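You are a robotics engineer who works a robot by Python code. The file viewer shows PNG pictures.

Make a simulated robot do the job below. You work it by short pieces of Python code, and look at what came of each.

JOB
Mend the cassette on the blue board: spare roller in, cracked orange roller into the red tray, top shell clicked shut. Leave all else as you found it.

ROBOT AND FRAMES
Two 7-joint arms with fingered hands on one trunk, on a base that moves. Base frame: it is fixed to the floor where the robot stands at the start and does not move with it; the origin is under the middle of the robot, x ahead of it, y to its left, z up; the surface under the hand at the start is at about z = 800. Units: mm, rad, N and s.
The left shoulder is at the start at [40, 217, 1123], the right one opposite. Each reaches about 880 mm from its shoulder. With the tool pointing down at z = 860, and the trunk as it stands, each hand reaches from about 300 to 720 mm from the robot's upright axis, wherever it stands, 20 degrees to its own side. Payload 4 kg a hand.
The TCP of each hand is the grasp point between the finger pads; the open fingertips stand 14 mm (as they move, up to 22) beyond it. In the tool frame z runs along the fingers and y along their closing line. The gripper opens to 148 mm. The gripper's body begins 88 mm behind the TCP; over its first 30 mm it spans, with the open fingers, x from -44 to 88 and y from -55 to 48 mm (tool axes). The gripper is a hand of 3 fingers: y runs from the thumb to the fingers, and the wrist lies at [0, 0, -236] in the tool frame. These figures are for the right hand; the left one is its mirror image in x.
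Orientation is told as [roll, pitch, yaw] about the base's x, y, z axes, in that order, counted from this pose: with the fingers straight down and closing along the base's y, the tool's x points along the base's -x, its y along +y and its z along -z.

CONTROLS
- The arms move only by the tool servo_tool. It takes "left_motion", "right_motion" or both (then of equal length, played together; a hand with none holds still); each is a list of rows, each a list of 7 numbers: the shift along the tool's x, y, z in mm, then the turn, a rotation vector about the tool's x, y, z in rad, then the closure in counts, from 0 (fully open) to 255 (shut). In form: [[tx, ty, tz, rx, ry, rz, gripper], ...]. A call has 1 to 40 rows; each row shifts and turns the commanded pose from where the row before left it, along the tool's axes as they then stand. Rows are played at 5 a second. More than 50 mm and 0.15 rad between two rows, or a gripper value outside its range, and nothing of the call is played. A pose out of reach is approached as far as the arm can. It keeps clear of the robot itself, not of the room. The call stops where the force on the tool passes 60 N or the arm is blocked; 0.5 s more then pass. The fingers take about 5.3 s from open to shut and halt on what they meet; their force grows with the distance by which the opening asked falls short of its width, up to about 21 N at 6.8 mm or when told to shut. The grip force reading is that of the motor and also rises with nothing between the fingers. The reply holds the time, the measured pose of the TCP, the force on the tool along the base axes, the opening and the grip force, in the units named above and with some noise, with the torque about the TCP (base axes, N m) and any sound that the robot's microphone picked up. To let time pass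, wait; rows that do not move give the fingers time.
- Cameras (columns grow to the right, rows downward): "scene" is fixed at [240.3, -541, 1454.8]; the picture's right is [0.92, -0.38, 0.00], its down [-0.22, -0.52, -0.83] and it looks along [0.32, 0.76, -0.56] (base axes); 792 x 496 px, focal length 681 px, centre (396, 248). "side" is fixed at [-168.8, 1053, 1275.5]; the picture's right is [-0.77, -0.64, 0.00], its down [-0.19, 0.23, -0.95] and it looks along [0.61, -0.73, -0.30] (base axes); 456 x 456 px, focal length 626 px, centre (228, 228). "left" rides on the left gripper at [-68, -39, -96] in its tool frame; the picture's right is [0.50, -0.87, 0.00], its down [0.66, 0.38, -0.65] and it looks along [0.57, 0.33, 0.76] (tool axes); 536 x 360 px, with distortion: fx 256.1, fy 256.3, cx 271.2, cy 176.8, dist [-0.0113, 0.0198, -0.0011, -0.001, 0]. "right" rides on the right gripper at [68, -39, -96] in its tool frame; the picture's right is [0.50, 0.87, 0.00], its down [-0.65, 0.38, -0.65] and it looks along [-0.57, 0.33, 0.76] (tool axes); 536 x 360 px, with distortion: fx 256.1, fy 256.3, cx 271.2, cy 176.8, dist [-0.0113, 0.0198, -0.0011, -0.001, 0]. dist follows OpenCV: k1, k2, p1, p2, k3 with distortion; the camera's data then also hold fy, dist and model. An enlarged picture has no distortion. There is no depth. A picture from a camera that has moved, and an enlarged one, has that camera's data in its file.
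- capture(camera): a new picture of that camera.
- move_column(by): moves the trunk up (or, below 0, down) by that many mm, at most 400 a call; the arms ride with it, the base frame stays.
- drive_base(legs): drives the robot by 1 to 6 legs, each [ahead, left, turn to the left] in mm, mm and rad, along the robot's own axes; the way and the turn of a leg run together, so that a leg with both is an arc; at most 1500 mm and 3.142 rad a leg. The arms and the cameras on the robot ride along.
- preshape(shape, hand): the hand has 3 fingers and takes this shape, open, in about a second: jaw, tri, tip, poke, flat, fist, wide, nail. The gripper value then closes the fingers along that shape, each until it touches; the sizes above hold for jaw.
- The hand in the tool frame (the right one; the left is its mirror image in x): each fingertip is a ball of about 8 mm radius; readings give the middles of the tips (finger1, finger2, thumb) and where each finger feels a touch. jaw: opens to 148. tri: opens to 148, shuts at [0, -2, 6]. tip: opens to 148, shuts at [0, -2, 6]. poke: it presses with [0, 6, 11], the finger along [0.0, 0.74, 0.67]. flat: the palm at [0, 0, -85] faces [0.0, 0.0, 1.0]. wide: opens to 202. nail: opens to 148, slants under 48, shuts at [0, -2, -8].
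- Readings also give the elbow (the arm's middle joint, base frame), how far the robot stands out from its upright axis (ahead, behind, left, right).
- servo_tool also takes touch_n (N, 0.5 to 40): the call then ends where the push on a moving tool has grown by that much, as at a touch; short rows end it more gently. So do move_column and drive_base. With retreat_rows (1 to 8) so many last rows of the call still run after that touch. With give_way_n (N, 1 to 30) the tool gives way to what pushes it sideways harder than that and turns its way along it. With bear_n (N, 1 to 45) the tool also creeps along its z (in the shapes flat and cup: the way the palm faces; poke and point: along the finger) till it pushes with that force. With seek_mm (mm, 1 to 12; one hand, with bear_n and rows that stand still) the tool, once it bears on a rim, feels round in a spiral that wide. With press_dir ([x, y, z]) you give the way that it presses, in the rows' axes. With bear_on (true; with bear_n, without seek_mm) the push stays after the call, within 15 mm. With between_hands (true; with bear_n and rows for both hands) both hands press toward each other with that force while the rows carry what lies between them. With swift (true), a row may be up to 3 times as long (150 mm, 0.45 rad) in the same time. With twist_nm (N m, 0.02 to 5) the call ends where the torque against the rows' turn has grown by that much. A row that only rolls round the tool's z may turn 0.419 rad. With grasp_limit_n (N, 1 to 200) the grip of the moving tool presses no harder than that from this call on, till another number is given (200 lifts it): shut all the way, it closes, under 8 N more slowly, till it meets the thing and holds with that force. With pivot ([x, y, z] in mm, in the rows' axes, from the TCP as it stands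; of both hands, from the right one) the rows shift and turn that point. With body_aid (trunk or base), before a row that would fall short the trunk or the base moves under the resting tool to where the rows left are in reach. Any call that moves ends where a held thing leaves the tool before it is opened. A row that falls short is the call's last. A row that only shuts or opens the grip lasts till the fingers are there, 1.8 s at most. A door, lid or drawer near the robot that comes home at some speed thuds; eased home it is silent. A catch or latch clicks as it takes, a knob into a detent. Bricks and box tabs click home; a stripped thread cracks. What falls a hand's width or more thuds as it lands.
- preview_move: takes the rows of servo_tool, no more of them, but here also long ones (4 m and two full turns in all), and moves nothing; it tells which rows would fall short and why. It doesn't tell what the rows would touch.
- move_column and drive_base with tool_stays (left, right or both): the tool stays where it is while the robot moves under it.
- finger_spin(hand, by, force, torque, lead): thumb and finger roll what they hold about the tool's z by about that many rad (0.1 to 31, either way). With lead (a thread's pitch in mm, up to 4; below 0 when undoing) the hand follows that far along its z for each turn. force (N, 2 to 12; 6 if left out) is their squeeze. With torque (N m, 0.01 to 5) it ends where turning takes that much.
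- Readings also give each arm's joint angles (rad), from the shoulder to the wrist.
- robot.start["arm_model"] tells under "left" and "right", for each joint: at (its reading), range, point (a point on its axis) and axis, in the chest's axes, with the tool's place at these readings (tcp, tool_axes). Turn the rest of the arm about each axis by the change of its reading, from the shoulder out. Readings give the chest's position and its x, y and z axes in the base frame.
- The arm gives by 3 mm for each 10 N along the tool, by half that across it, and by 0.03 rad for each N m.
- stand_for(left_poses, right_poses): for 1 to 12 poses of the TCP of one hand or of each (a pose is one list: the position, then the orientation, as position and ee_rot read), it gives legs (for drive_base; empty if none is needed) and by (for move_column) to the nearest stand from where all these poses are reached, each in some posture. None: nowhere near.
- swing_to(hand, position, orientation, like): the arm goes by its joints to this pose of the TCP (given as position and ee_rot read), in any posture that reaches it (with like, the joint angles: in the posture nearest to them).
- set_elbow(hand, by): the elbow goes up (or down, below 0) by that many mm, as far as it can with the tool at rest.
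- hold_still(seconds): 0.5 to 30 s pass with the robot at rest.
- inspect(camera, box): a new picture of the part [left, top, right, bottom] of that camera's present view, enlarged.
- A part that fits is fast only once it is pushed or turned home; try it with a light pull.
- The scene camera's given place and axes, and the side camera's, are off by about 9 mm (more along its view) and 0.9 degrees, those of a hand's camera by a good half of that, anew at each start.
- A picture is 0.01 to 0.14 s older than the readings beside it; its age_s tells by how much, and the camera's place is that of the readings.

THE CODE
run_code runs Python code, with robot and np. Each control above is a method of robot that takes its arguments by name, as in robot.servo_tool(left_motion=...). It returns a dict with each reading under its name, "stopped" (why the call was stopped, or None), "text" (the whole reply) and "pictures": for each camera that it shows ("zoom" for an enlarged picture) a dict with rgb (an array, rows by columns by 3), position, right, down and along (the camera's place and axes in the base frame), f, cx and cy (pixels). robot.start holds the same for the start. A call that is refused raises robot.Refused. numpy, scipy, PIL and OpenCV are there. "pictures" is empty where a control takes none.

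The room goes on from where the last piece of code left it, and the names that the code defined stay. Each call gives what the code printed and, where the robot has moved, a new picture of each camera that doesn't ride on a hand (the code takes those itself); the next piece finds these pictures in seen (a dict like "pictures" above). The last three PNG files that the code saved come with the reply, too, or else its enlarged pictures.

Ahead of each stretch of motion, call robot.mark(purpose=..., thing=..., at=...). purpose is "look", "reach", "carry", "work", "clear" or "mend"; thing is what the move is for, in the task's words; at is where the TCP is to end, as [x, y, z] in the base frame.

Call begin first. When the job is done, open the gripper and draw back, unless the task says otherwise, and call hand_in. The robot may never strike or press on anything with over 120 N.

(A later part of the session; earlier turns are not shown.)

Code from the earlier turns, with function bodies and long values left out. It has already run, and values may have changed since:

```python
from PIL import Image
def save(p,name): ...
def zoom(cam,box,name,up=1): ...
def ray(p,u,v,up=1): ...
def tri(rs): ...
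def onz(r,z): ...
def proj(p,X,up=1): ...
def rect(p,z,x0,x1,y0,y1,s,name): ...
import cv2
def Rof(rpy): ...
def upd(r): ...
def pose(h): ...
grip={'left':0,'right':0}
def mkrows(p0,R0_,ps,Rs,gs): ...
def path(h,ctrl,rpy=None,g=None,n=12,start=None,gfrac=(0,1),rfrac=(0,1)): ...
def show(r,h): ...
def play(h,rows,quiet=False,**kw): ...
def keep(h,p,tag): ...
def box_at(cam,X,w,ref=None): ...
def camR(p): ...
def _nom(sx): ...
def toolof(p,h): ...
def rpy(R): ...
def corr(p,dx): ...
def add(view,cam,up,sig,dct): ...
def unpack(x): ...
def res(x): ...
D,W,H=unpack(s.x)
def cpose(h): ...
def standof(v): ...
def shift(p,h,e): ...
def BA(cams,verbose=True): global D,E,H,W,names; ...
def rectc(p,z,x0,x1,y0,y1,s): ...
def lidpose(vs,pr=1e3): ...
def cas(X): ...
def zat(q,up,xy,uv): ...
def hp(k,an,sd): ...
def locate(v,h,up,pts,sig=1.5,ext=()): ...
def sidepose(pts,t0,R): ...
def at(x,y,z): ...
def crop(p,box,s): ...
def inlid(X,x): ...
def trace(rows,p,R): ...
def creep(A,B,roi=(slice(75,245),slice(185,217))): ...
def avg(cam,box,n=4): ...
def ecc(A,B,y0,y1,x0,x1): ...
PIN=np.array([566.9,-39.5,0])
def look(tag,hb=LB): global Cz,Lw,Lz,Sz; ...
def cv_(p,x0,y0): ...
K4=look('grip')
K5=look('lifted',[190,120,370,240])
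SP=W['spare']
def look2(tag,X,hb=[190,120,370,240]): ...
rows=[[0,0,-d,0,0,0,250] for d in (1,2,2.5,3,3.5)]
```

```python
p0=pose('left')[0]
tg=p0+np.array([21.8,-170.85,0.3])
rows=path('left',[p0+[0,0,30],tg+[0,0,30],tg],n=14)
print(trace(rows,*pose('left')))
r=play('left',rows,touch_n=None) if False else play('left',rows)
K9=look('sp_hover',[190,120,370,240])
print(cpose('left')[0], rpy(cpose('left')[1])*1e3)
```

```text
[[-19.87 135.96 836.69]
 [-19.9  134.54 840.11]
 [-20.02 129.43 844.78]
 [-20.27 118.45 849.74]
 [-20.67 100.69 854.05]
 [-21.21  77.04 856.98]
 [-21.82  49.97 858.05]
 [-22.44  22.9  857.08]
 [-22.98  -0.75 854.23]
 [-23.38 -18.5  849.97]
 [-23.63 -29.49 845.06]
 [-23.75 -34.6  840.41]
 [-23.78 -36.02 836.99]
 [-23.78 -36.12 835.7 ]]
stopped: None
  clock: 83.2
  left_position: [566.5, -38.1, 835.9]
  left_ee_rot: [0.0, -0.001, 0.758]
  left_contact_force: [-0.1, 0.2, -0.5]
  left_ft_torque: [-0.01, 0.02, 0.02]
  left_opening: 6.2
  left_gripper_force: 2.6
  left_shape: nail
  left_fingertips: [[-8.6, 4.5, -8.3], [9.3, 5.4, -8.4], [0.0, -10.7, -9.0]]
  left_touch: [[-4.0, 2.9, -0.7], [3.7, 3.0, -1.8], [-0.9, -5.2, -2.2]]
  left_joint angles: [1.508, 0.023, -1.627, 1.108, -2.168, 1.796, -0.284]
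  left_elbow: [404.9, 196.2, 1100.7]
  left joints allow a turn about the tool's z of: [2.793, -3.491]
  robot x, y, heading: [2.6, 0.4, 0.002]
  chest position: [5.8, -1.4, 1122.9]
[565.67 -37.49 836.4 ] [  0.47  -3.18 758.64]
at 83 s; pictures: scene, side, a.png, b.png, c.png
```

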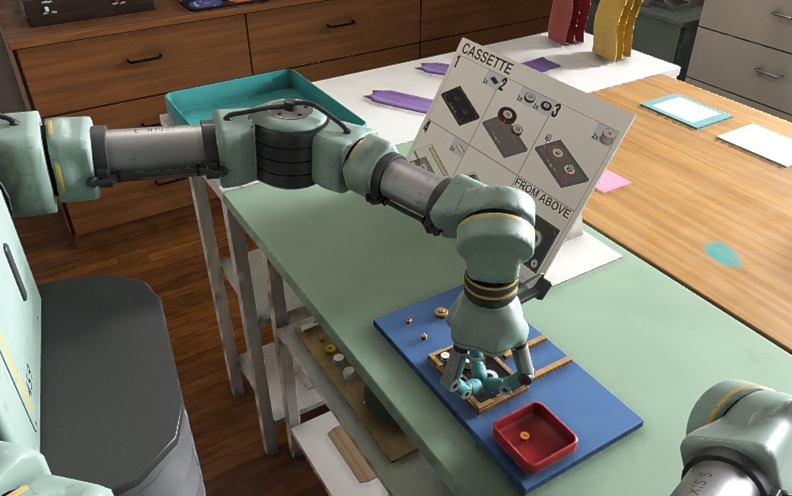

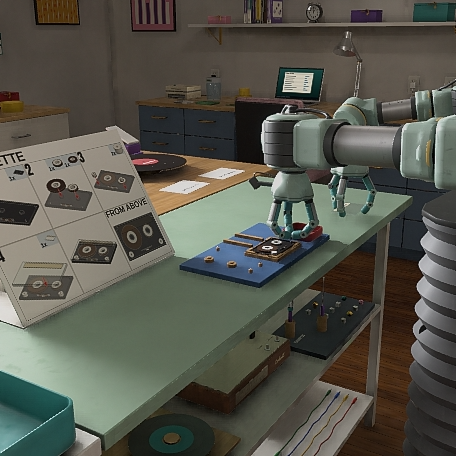

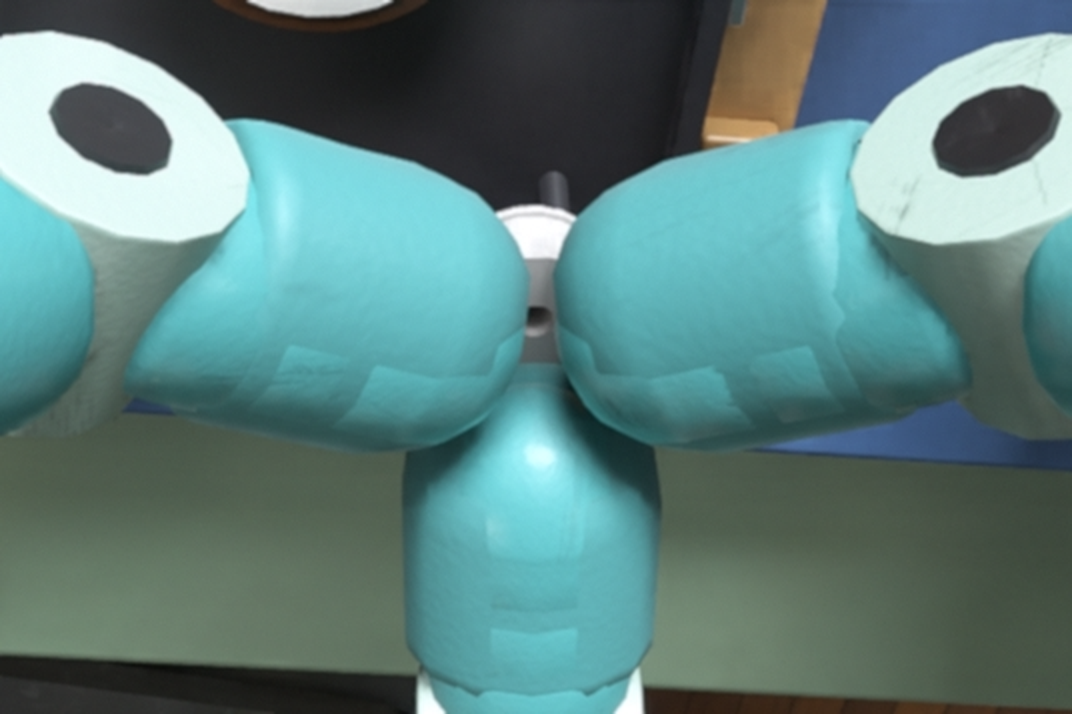

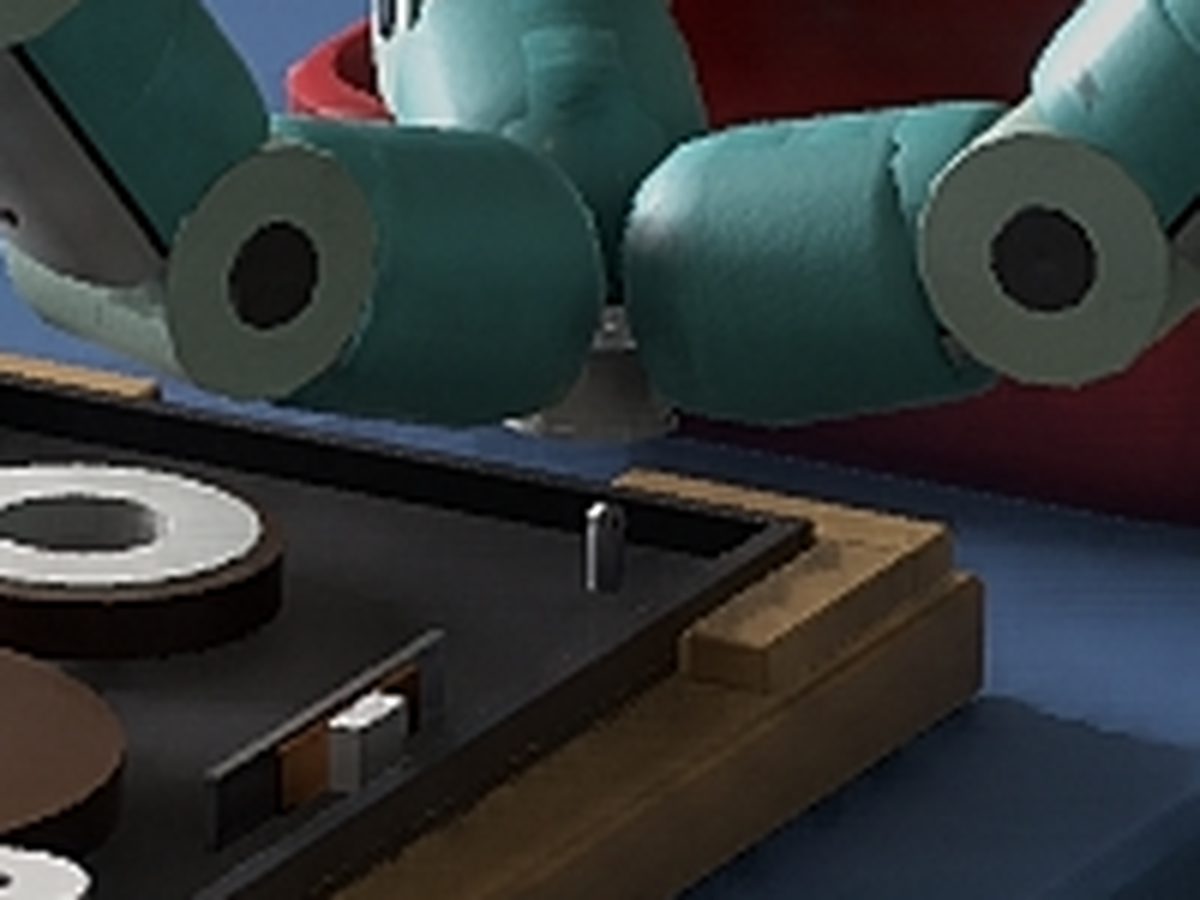

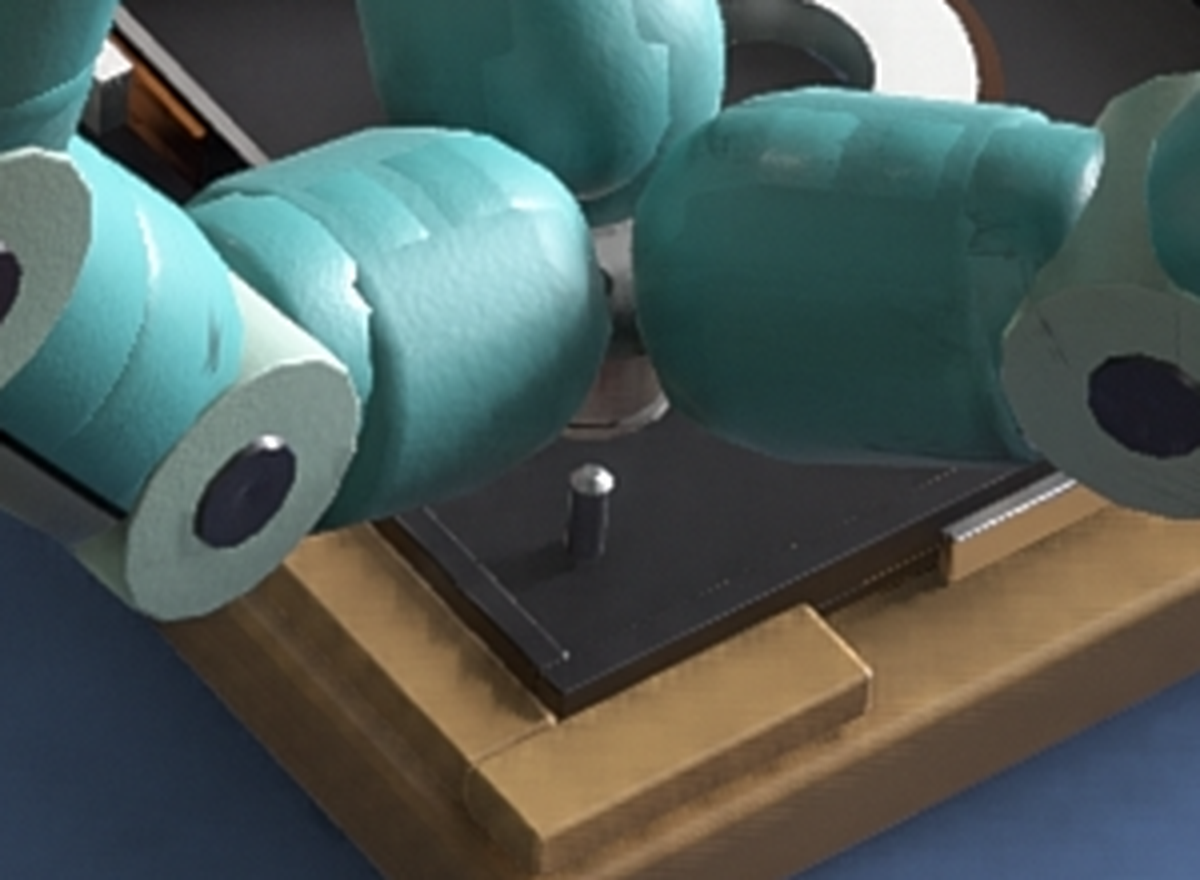

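```python
def cams_of(K):
    return corr(cv_(K[2],128,165),D['side']),corr(cv_(K[3],246,170),D['scene']),corr(K[1],D['left'])
qs_,qc_,ql_=cams_of(K9)
PT=np.array([566.4,-39.65,828.0])
for nm,q_,up_ in (('side',qs_,6),('scene',qc_,4),('hand',ql_,2)):
    b0=proj(q_,PT,up_); print(nm,b0,[ (proj(q_,PT+e_,up_)-b0).round(2) for e_ in np.eye(3)])
# displacement since K4 from the discs
def jac(q_,up_,X): return np.array([(proj(q_,X+e_,up_)-proj(q_,X-e_,up_))/2 for e_ in np.eye(3)]).T
Xm=PT+[0,0,12]
A=np.vstack([jac(qs_,6,Xm),jac(qc_,4,Xm+[-15,0,0])]); bb=np.array([((273-300)+(1044-1061))/2,((275-460)+(257-441))/2,245-243,491-683])
sol=np.linalg.lstsq(A,bb,rcond=None)[0]; print('since K4',sol,A@sol-bb)
bb=np.array([1044-1061,257-441,245-243,491-683]); sol=np.linalg.lstsq(A,bb,rcond=None)[0]; print('since K4 (same finger)',sol,A@sol-bb)
Image.fromarray(np.hstack([crop(K4[3],(346,210,446,370),6),crop(K5[3],(346,210,446,370),6),crop(K9[3],(346,210,446,370),6)])).save('a.png')
im=np.hstack([crop(K[2],(198,195,258,285),10) for K in (K4,K5,K9)]).astype(float); Image.fromarray((255*(im/255)**0.6).astype(np.uint8)).save('b.png')
```

```text
side [611.65 505.82] [array([-13.64,  -3.4 ]), array([-9.4 ,  4.16]), array([  0.43, -15.6 ])]
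scene [588.29 474.55] [array([16.9 , -5.68]), array([ -9.41, -13.1 ]), array([  1.29, -13.54])]
hand [556.74 214.82] [array([  3.69, -10.86]), array([-13.16,  -2.62]), array([0.57, 8.04])]
since K4 [ 0.47  1.95 12.04] [ 2.48  2.17  1.64 -2.25]
since K4 (same finger) [ 0.33  1.82 12.1 ] [ 0.68  0.6   0.45 -0.62]
at 83 s; pictures: a.png, b.png
```

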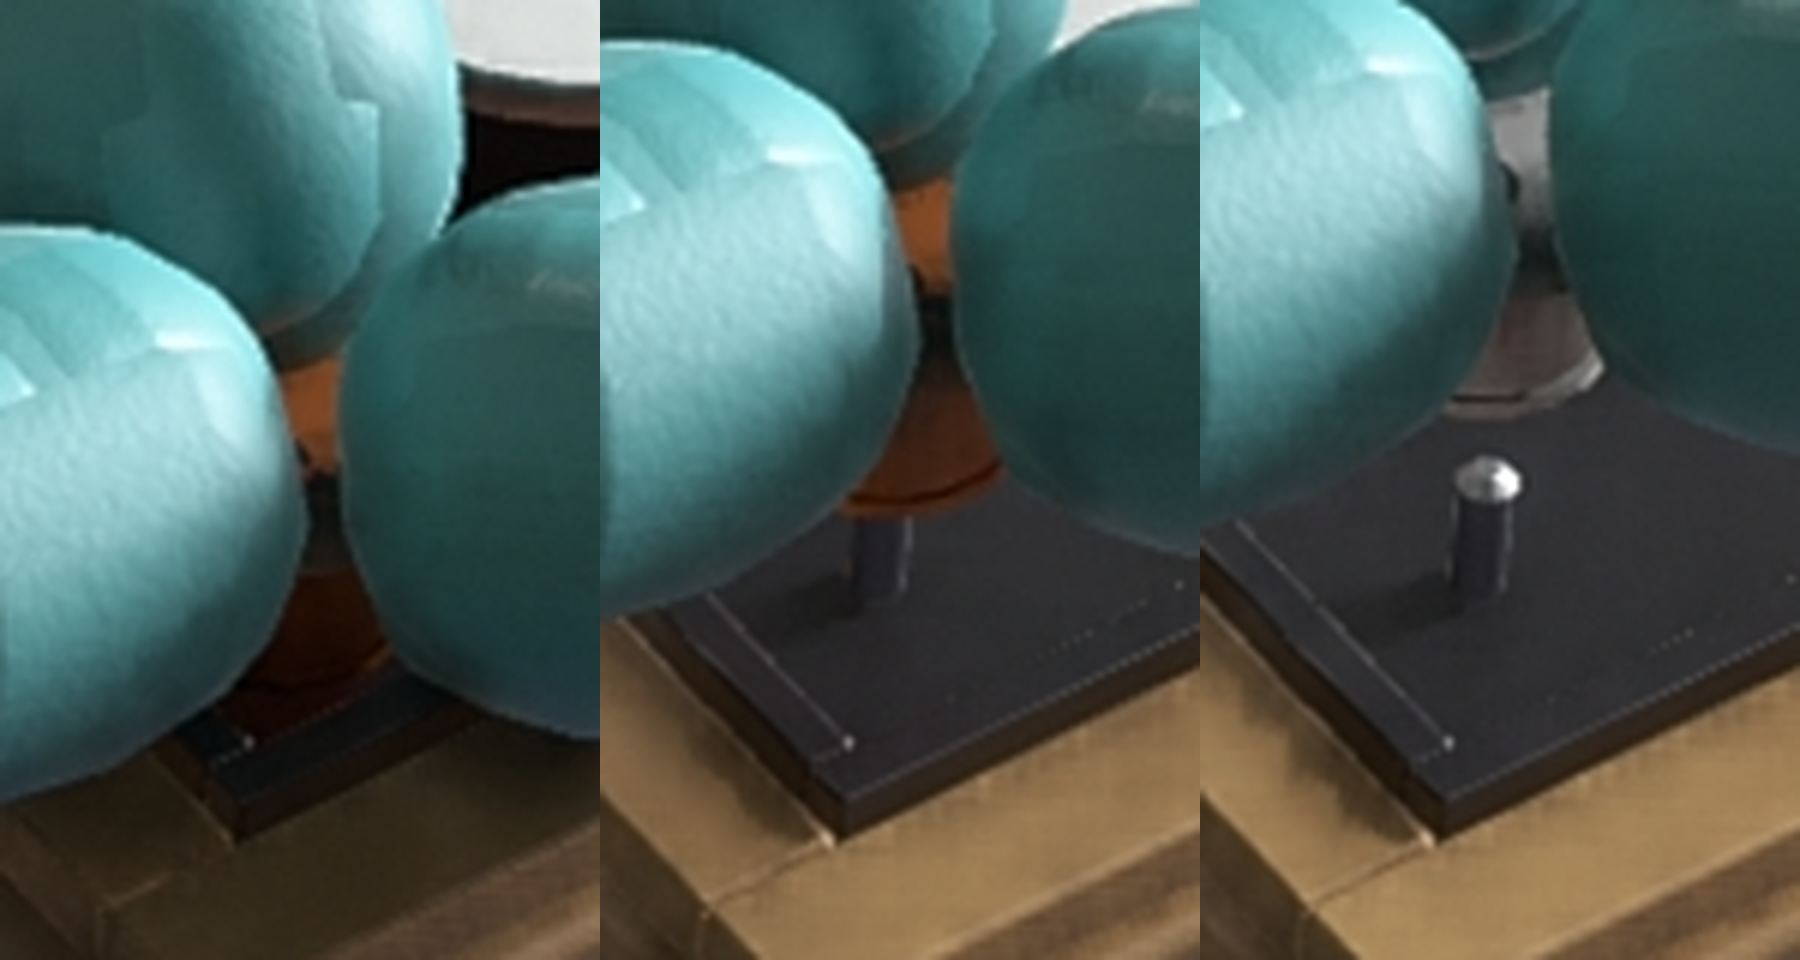

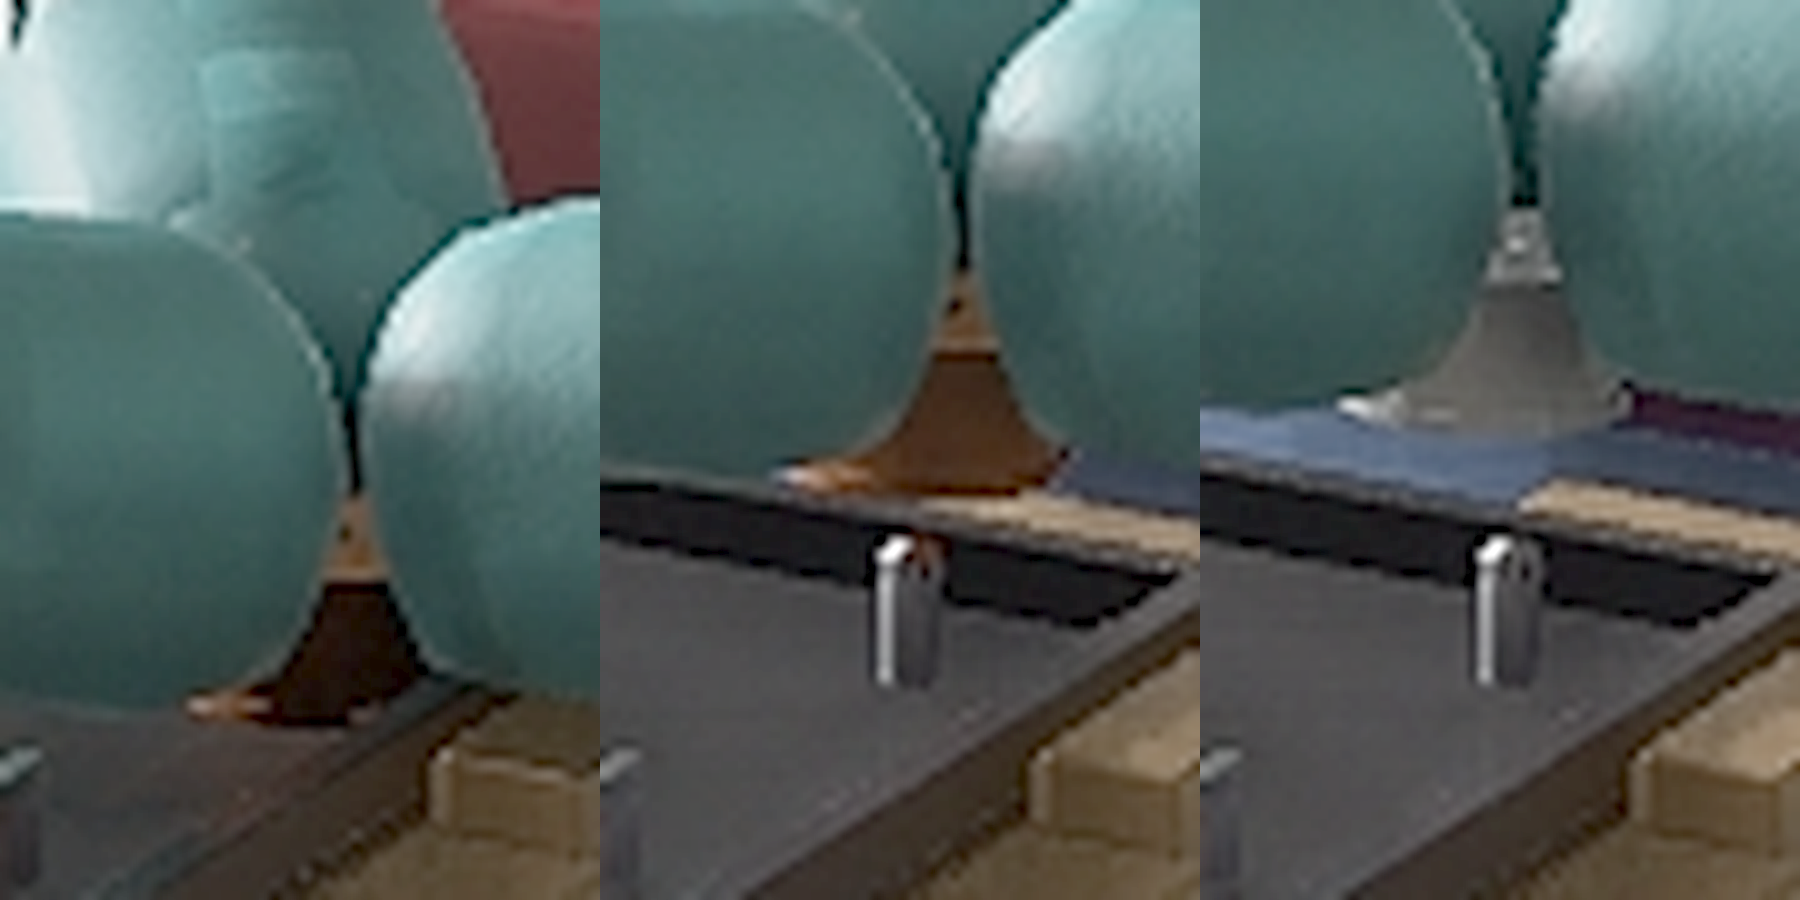

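```python
def rel(h,steps,g=None):
    R_=pose(h)[1]; g=grip[h] if g is None else g
    return [list(R_.T@np.array(s_,float))+[0,0,0,g] for s_ in steps]
robot.mark(purpose="carry",thing="spare roller",at=[566,-39.5,824.5])
r=play('left',rel('left',[(-0.07,-0.8,-1.6),(-0.05,-0.6,-1.8),(-0.03,-0.25,-1.4)]))
K10=look('sp_hover2',[190,120,370,240])
print(cpose('left')[0], rpy(cpose('left')[1])*1e3)
```

```text
stopped: None
  clock: 84.3
  left_position: [565.8, -40.5, 831.6]
  left_ee_rot: [0.0, -0.001, 0.758]
  left_contact_force: [-1.0, -0.1, 0.5]
  left_ft_torque: [-0.01, 0.05, -0.02]
  left_opening: 6.3
  left_gripper_force: 2.8
  left_shape: nail
  left_fingertips: [[-8.6, 4.5, -8.3], [9.3, 5.4, -8.4], [-0.3, -11.2, -8.7]]
  left_touch: [[-3.5, 2.5, -0.3], [3.6, 2.7, -0.8], [-0.6, -4.6, -2.1]]
  left_joint angles: [1.499, 0.016, -1.628, 1.1, -2.171, 1.789, -0.281]
  left_elbow: [405.1, 190.5, 1096.2]
  left joints allow a turn about the tool's z of: [2.793, -3.491]
  robot x, y, heading: [2.6, 0.4, 0.002]
  chest position: [5.8, -1.4, 1122.9]
[565.95 -40.38 831.95] [ -0.27  -0.54 759.47]
at 84 s; pictures: scene, side, a.png, b.png, c.png
```

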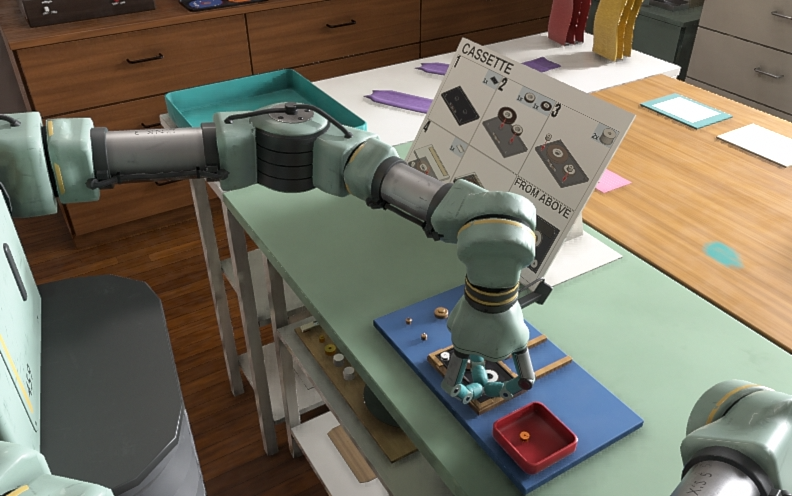

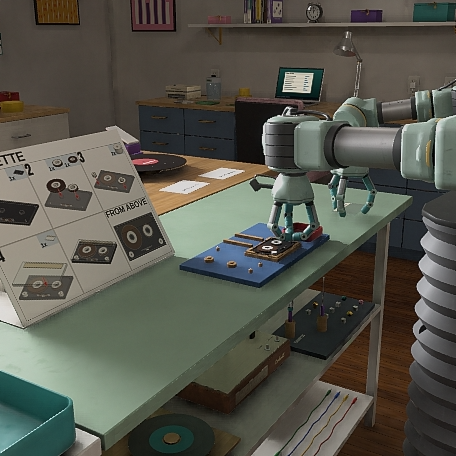

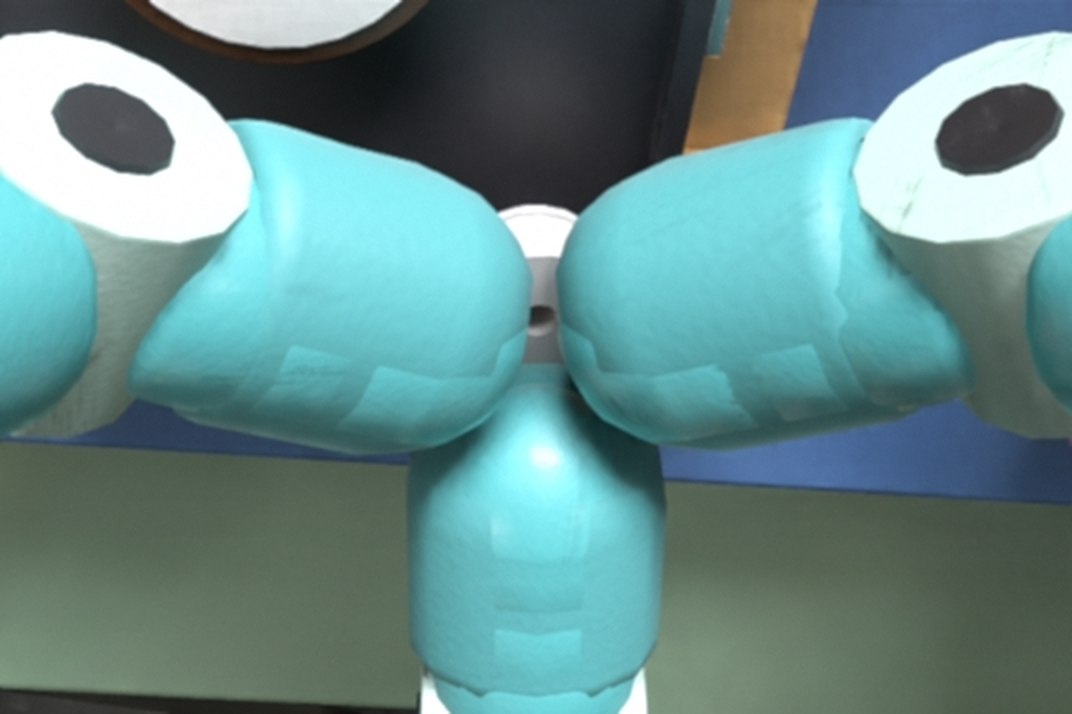

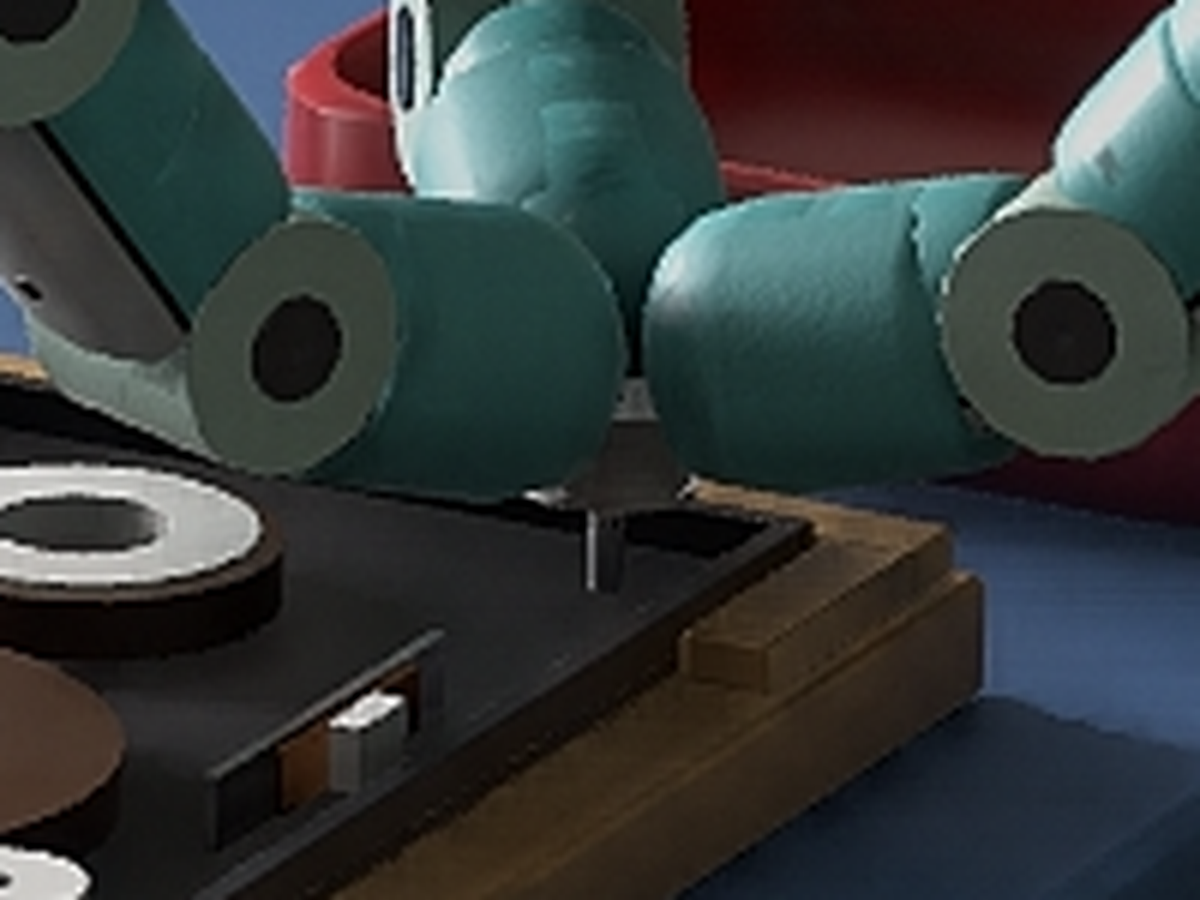

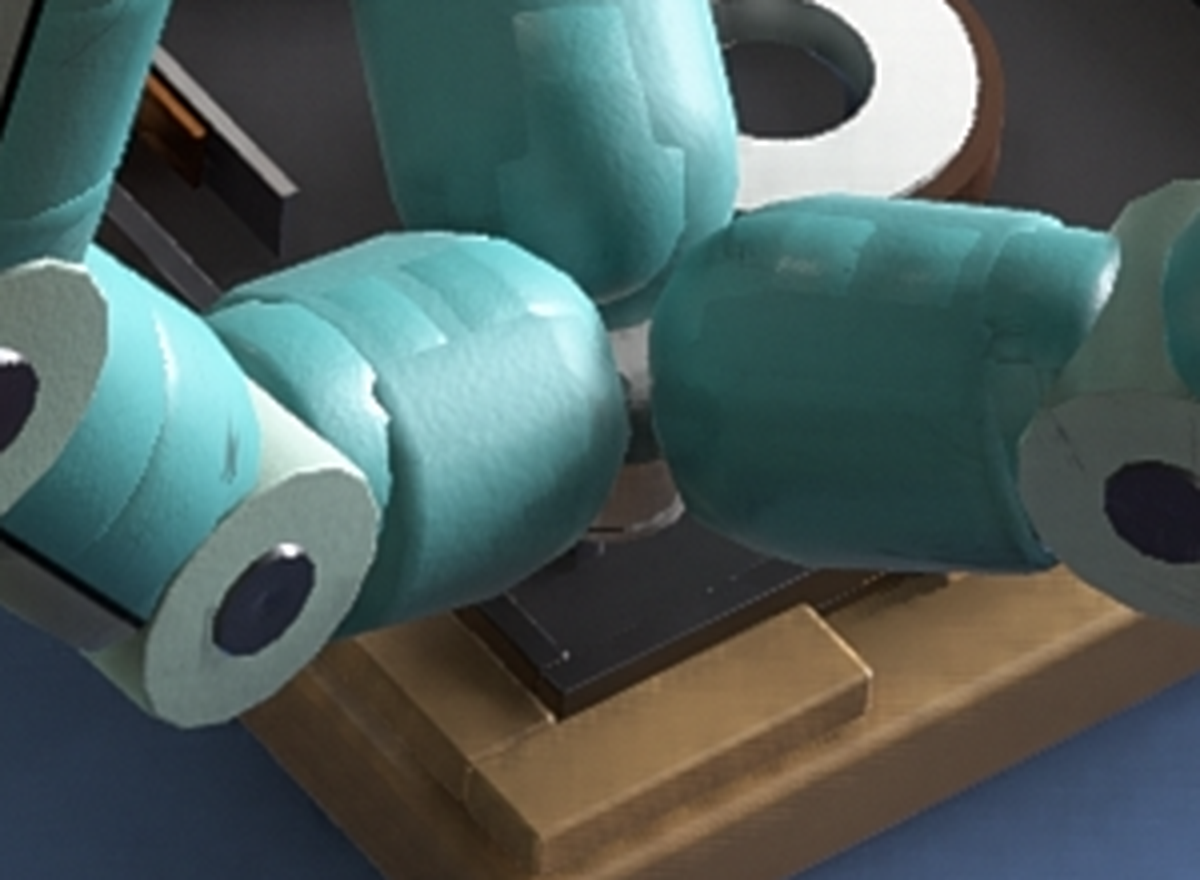

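```python
r=play('left',rel('left',[(-0.12,0.5,-0.15),(-0.12,0.5,-0.15),(0,0,0),(0,0,0)]))
K11=look('sp_hover3',[190,120,370,240])
print(cpose('left')[0], rpy(cpose('left')[1])*1e3)
def track(Pa,Pb,box):
    a_=cv2.cvtColor(np.asarray(Pa['rgb']).astype(np.uint8),cv2.COLOR_RGB2GRAY).astype(np.float32)
    b_=cv2.cvtColor(np.asarray(Pb['rgb']).astype(np.uint8),cv2.COLOR_RGB2GRAY).astype(np.float32)
    x0,y0,x1,y1=[int(round(v_)) for v_ in box]; T_=a_[y0:y1,x0:x1]; m=45
    xa,ya=max(0,x0-m),max(0,y0-m)
    M=cv2.matchTemplate(b_[ya:y1+m,xa:x1+m],T_,cv2.TM_CCOEFF_NORMED); j,i=np.unravel_index(M.argmax(),M.shape)
    sub=lambda a,b,c:0.5*(a-c)/(a-2*b+c)
    return np.array([xa+i+sub(*M[j,i-1:i+2])-x0,ya+j+sub(*M[j-1:j+2,i])-y0])
def moved(Ka,Kb,sd,cd):
    s_=track(Ka[2],Kb[2],(128+sd[0]/6-13,165+sd[1]/6-13,128+sd[0]/6+13,165+sd[1]/6+13))*6
    c_=track(Ka[3],Kb[3],(246+cd[0]/4-19,170+cd[1]/4-19,246+cd[0]/4+19,170+cd[1]/4+19))*4
    sol=np.linalg.lstsq(A,np.r_[s_,c_],rcond=None)[0]; print('moved',sol,A@sol-np.r_[s_,c_]); return sol
moved(K10,K11,(1065,332),(264,599)); moved(K10,K4,(1065,332),(264,599)); moved(K10,K9,(1065,332),(264,599))
```

```text
stopped: None
  clock: 85.3
  left_position: [566.3, -38.8, 829.6]
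  left_ee_rot: [0.0, -0.001, 0.758]
  left_contact_force: [0.0, -0.1, -0.5]
  left_mean force: [0.21, -0.34, -0.07]
  left_ft_torque: [0.02, 0.0, -0.03]
  left_opening: 6.3
  left_gripper_force: 3.1
  left_shape: nail
  left_fingertips: [[-8.6, 4.5, -8.3], [9.3, 5.4, -8.4], [-0.3, -11.2, -8.7]]
  left_touch: [[-4.3, 2.2, -1.0], [3.5, 3.0, -1.7], [-1.1, -5.8, -1.5]]
  left_joint angles: [1.497, 0.019, -1.63, 1.103, -2.171, 1.787, -0.281]
  left_elbow: [405.5, 190.7, 1095.0]
  left joints allow a turn about the tool's z of: [2.793, -3.491]
  robot x, y, heading: [2.6, 0.4, 0.002]
  chest position: [5.8, -1.4, 1122.9]
[566.2  -40.05 831.03] [ -0.47  -2.18 760.42]
moved [-0.06  1.29 -0.68] [-0.89 -0.78 -0.59  0.81]
moved [-0.45  0.77 -6.56] [-0.69 -0.6  -0.45  0.63]
moved [-0.07  2.55  5.35] [-0.56 -0.49 -0.37  0.51]
at 85 s; pictures: scene, side, a.png, b.png, c.png
```

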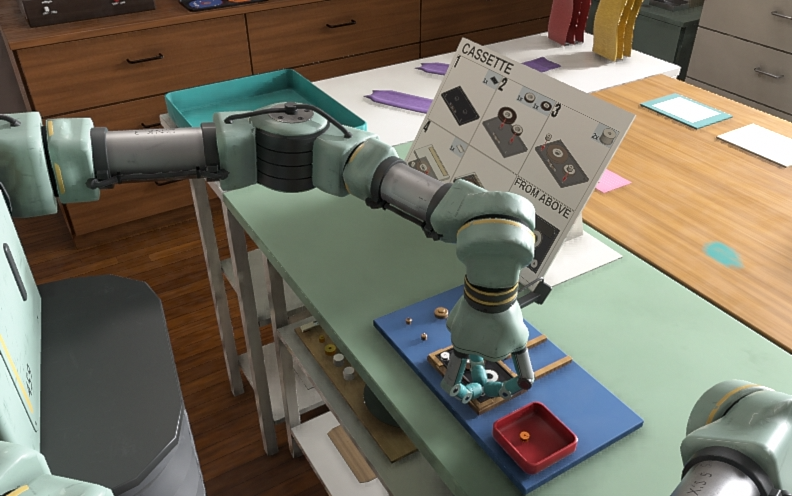

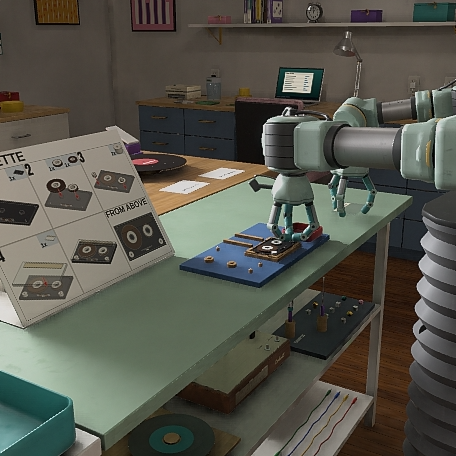

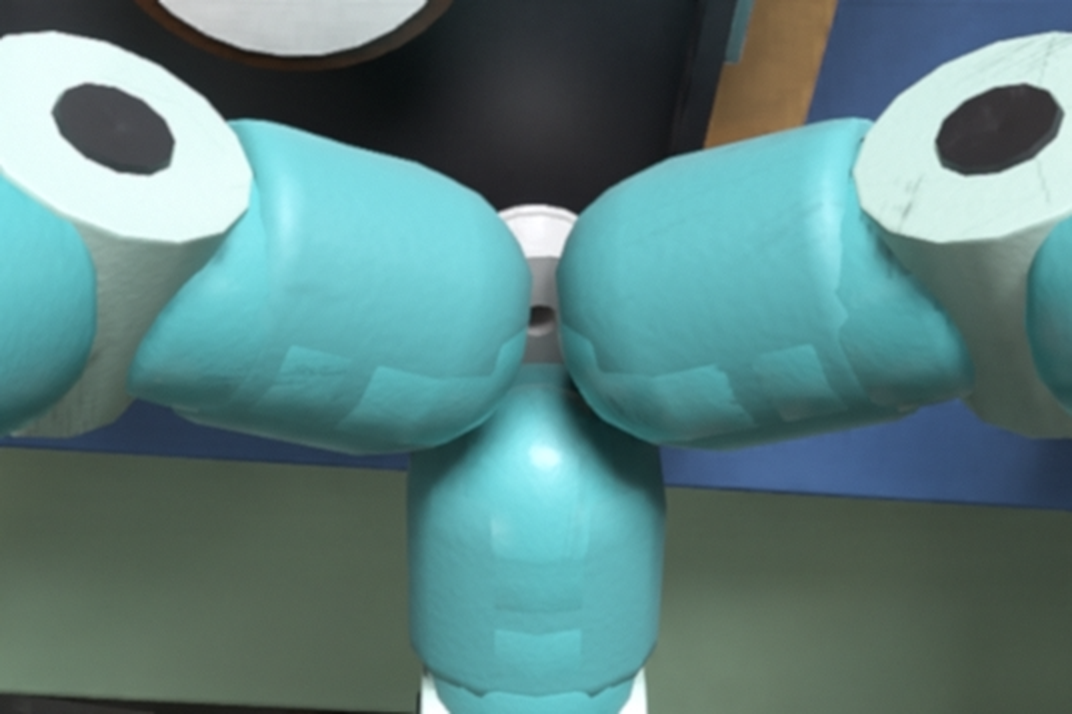

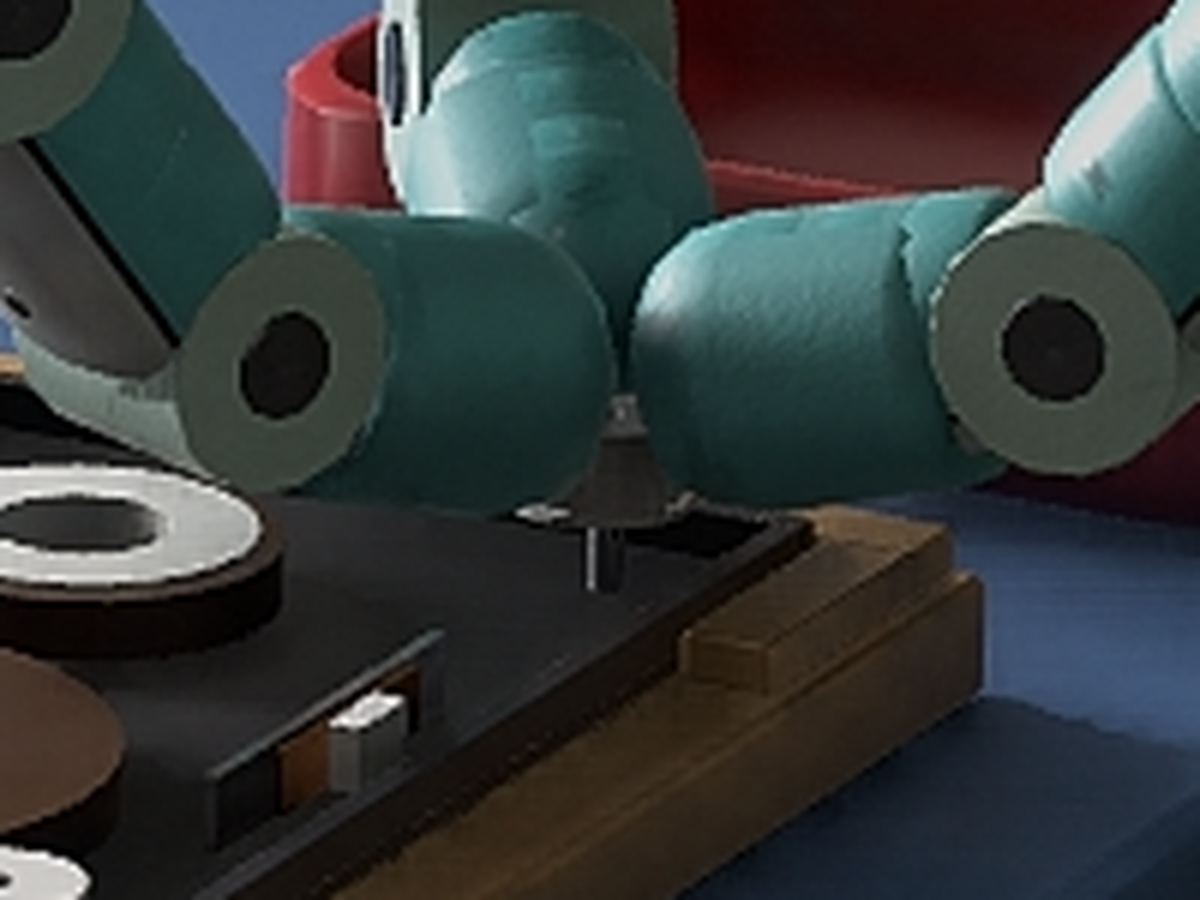

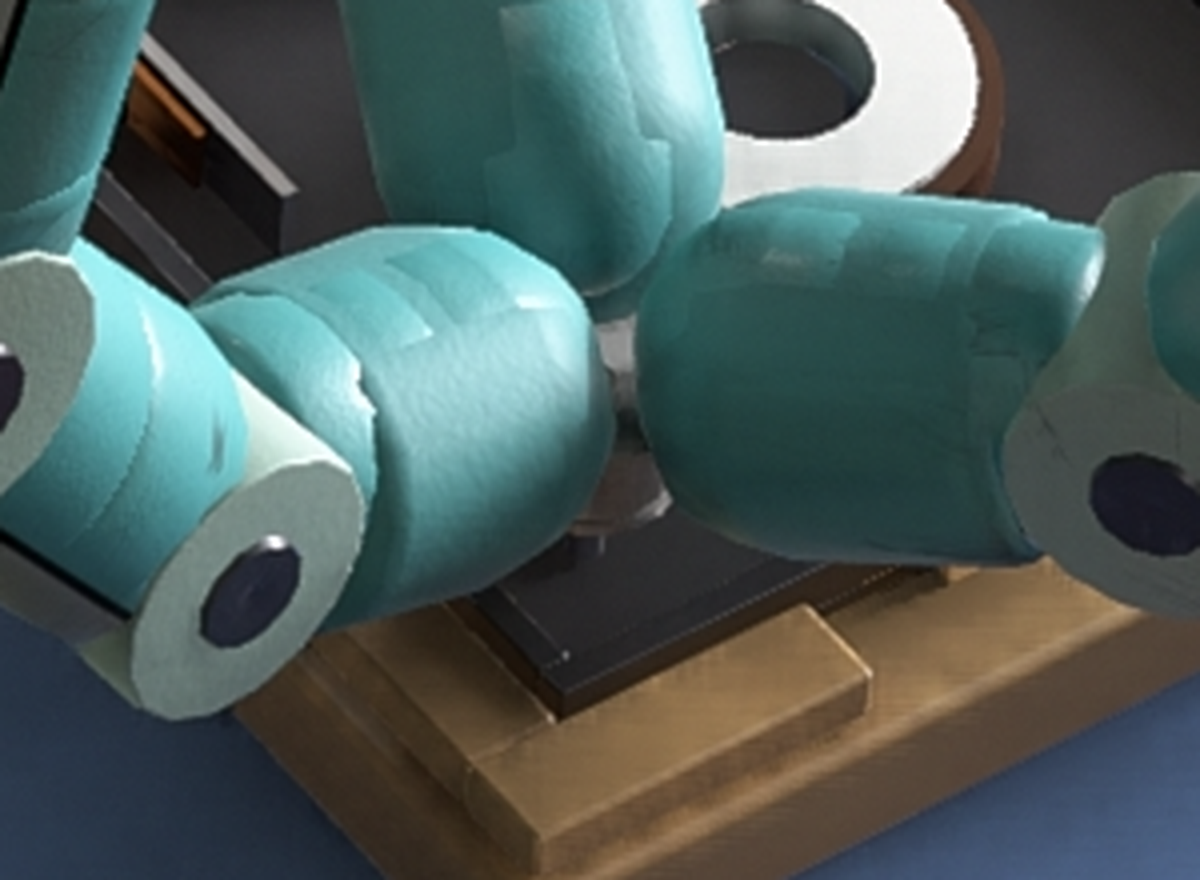

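```python
r=play('left',rel('left',[(-0.12,-0.15,-0.4),(-0.1,-0.1,-0.5),(0,0,-0.6),(0,0,-0.7),(0,0,-0.8),(0,0,-0.9),(0,0,-0.9),(0,0,-0.7),(0,0,0),(0,0,0)]),touch_n=2.5)
K12=look('sp_down',[190,120,370,240])
print(cpose('left')[0], rpy(cpose('left')[1])*1e3)
moved(K10,K12,(1065,332),(264,599))
```

```text
stopped: None
  clock: 87.5
  left_position: [565.0, -38.8, 826.2]
  left_ee_rot: [0.0, -0.001, 0.758]
  left_contact_force: [-0.1, -0.4, 1.0]
  left_mean force: [0.83, -1.18, 0.17]
  left_ft_torque: [-0.02, -0.02, 0.0]
  left_opening: 6.6
  left_gripper_force: 3.0
  left_shape: nail
  left_fingertips: [[-8.6, 4.5, -8.3], [9.3, 5.4, -8.4], [-0.3, -11.2, -8.7]]
  left_touch: [[-5.4, -0.3, -2.4], [4.7, 2.2, -2.0], [-0.6, -6.4, -2.1]]
  left_joint angles: [1.491, 0.019, -1.632, 1.103, -2.175, 1.78, -0.274]
  left_elbow: [404.1, 192.6, 1093.4]
  left joints allow a turn about the tool's z of: [2.793, -3.491]
  robot x, y, heading: [2.6, 0.4, 0.002]
  chest position: [5.8, -1.6, 1122.9]
[565.29 -38.79 824.91] [ -0.64  -3.95 758.29]
moved [-0.74  1.29 -5.26] [ 0.56  0.49  0.37 -0.51]
at 88 s; pictures: scene, side, a.png, b.png, c.png
```

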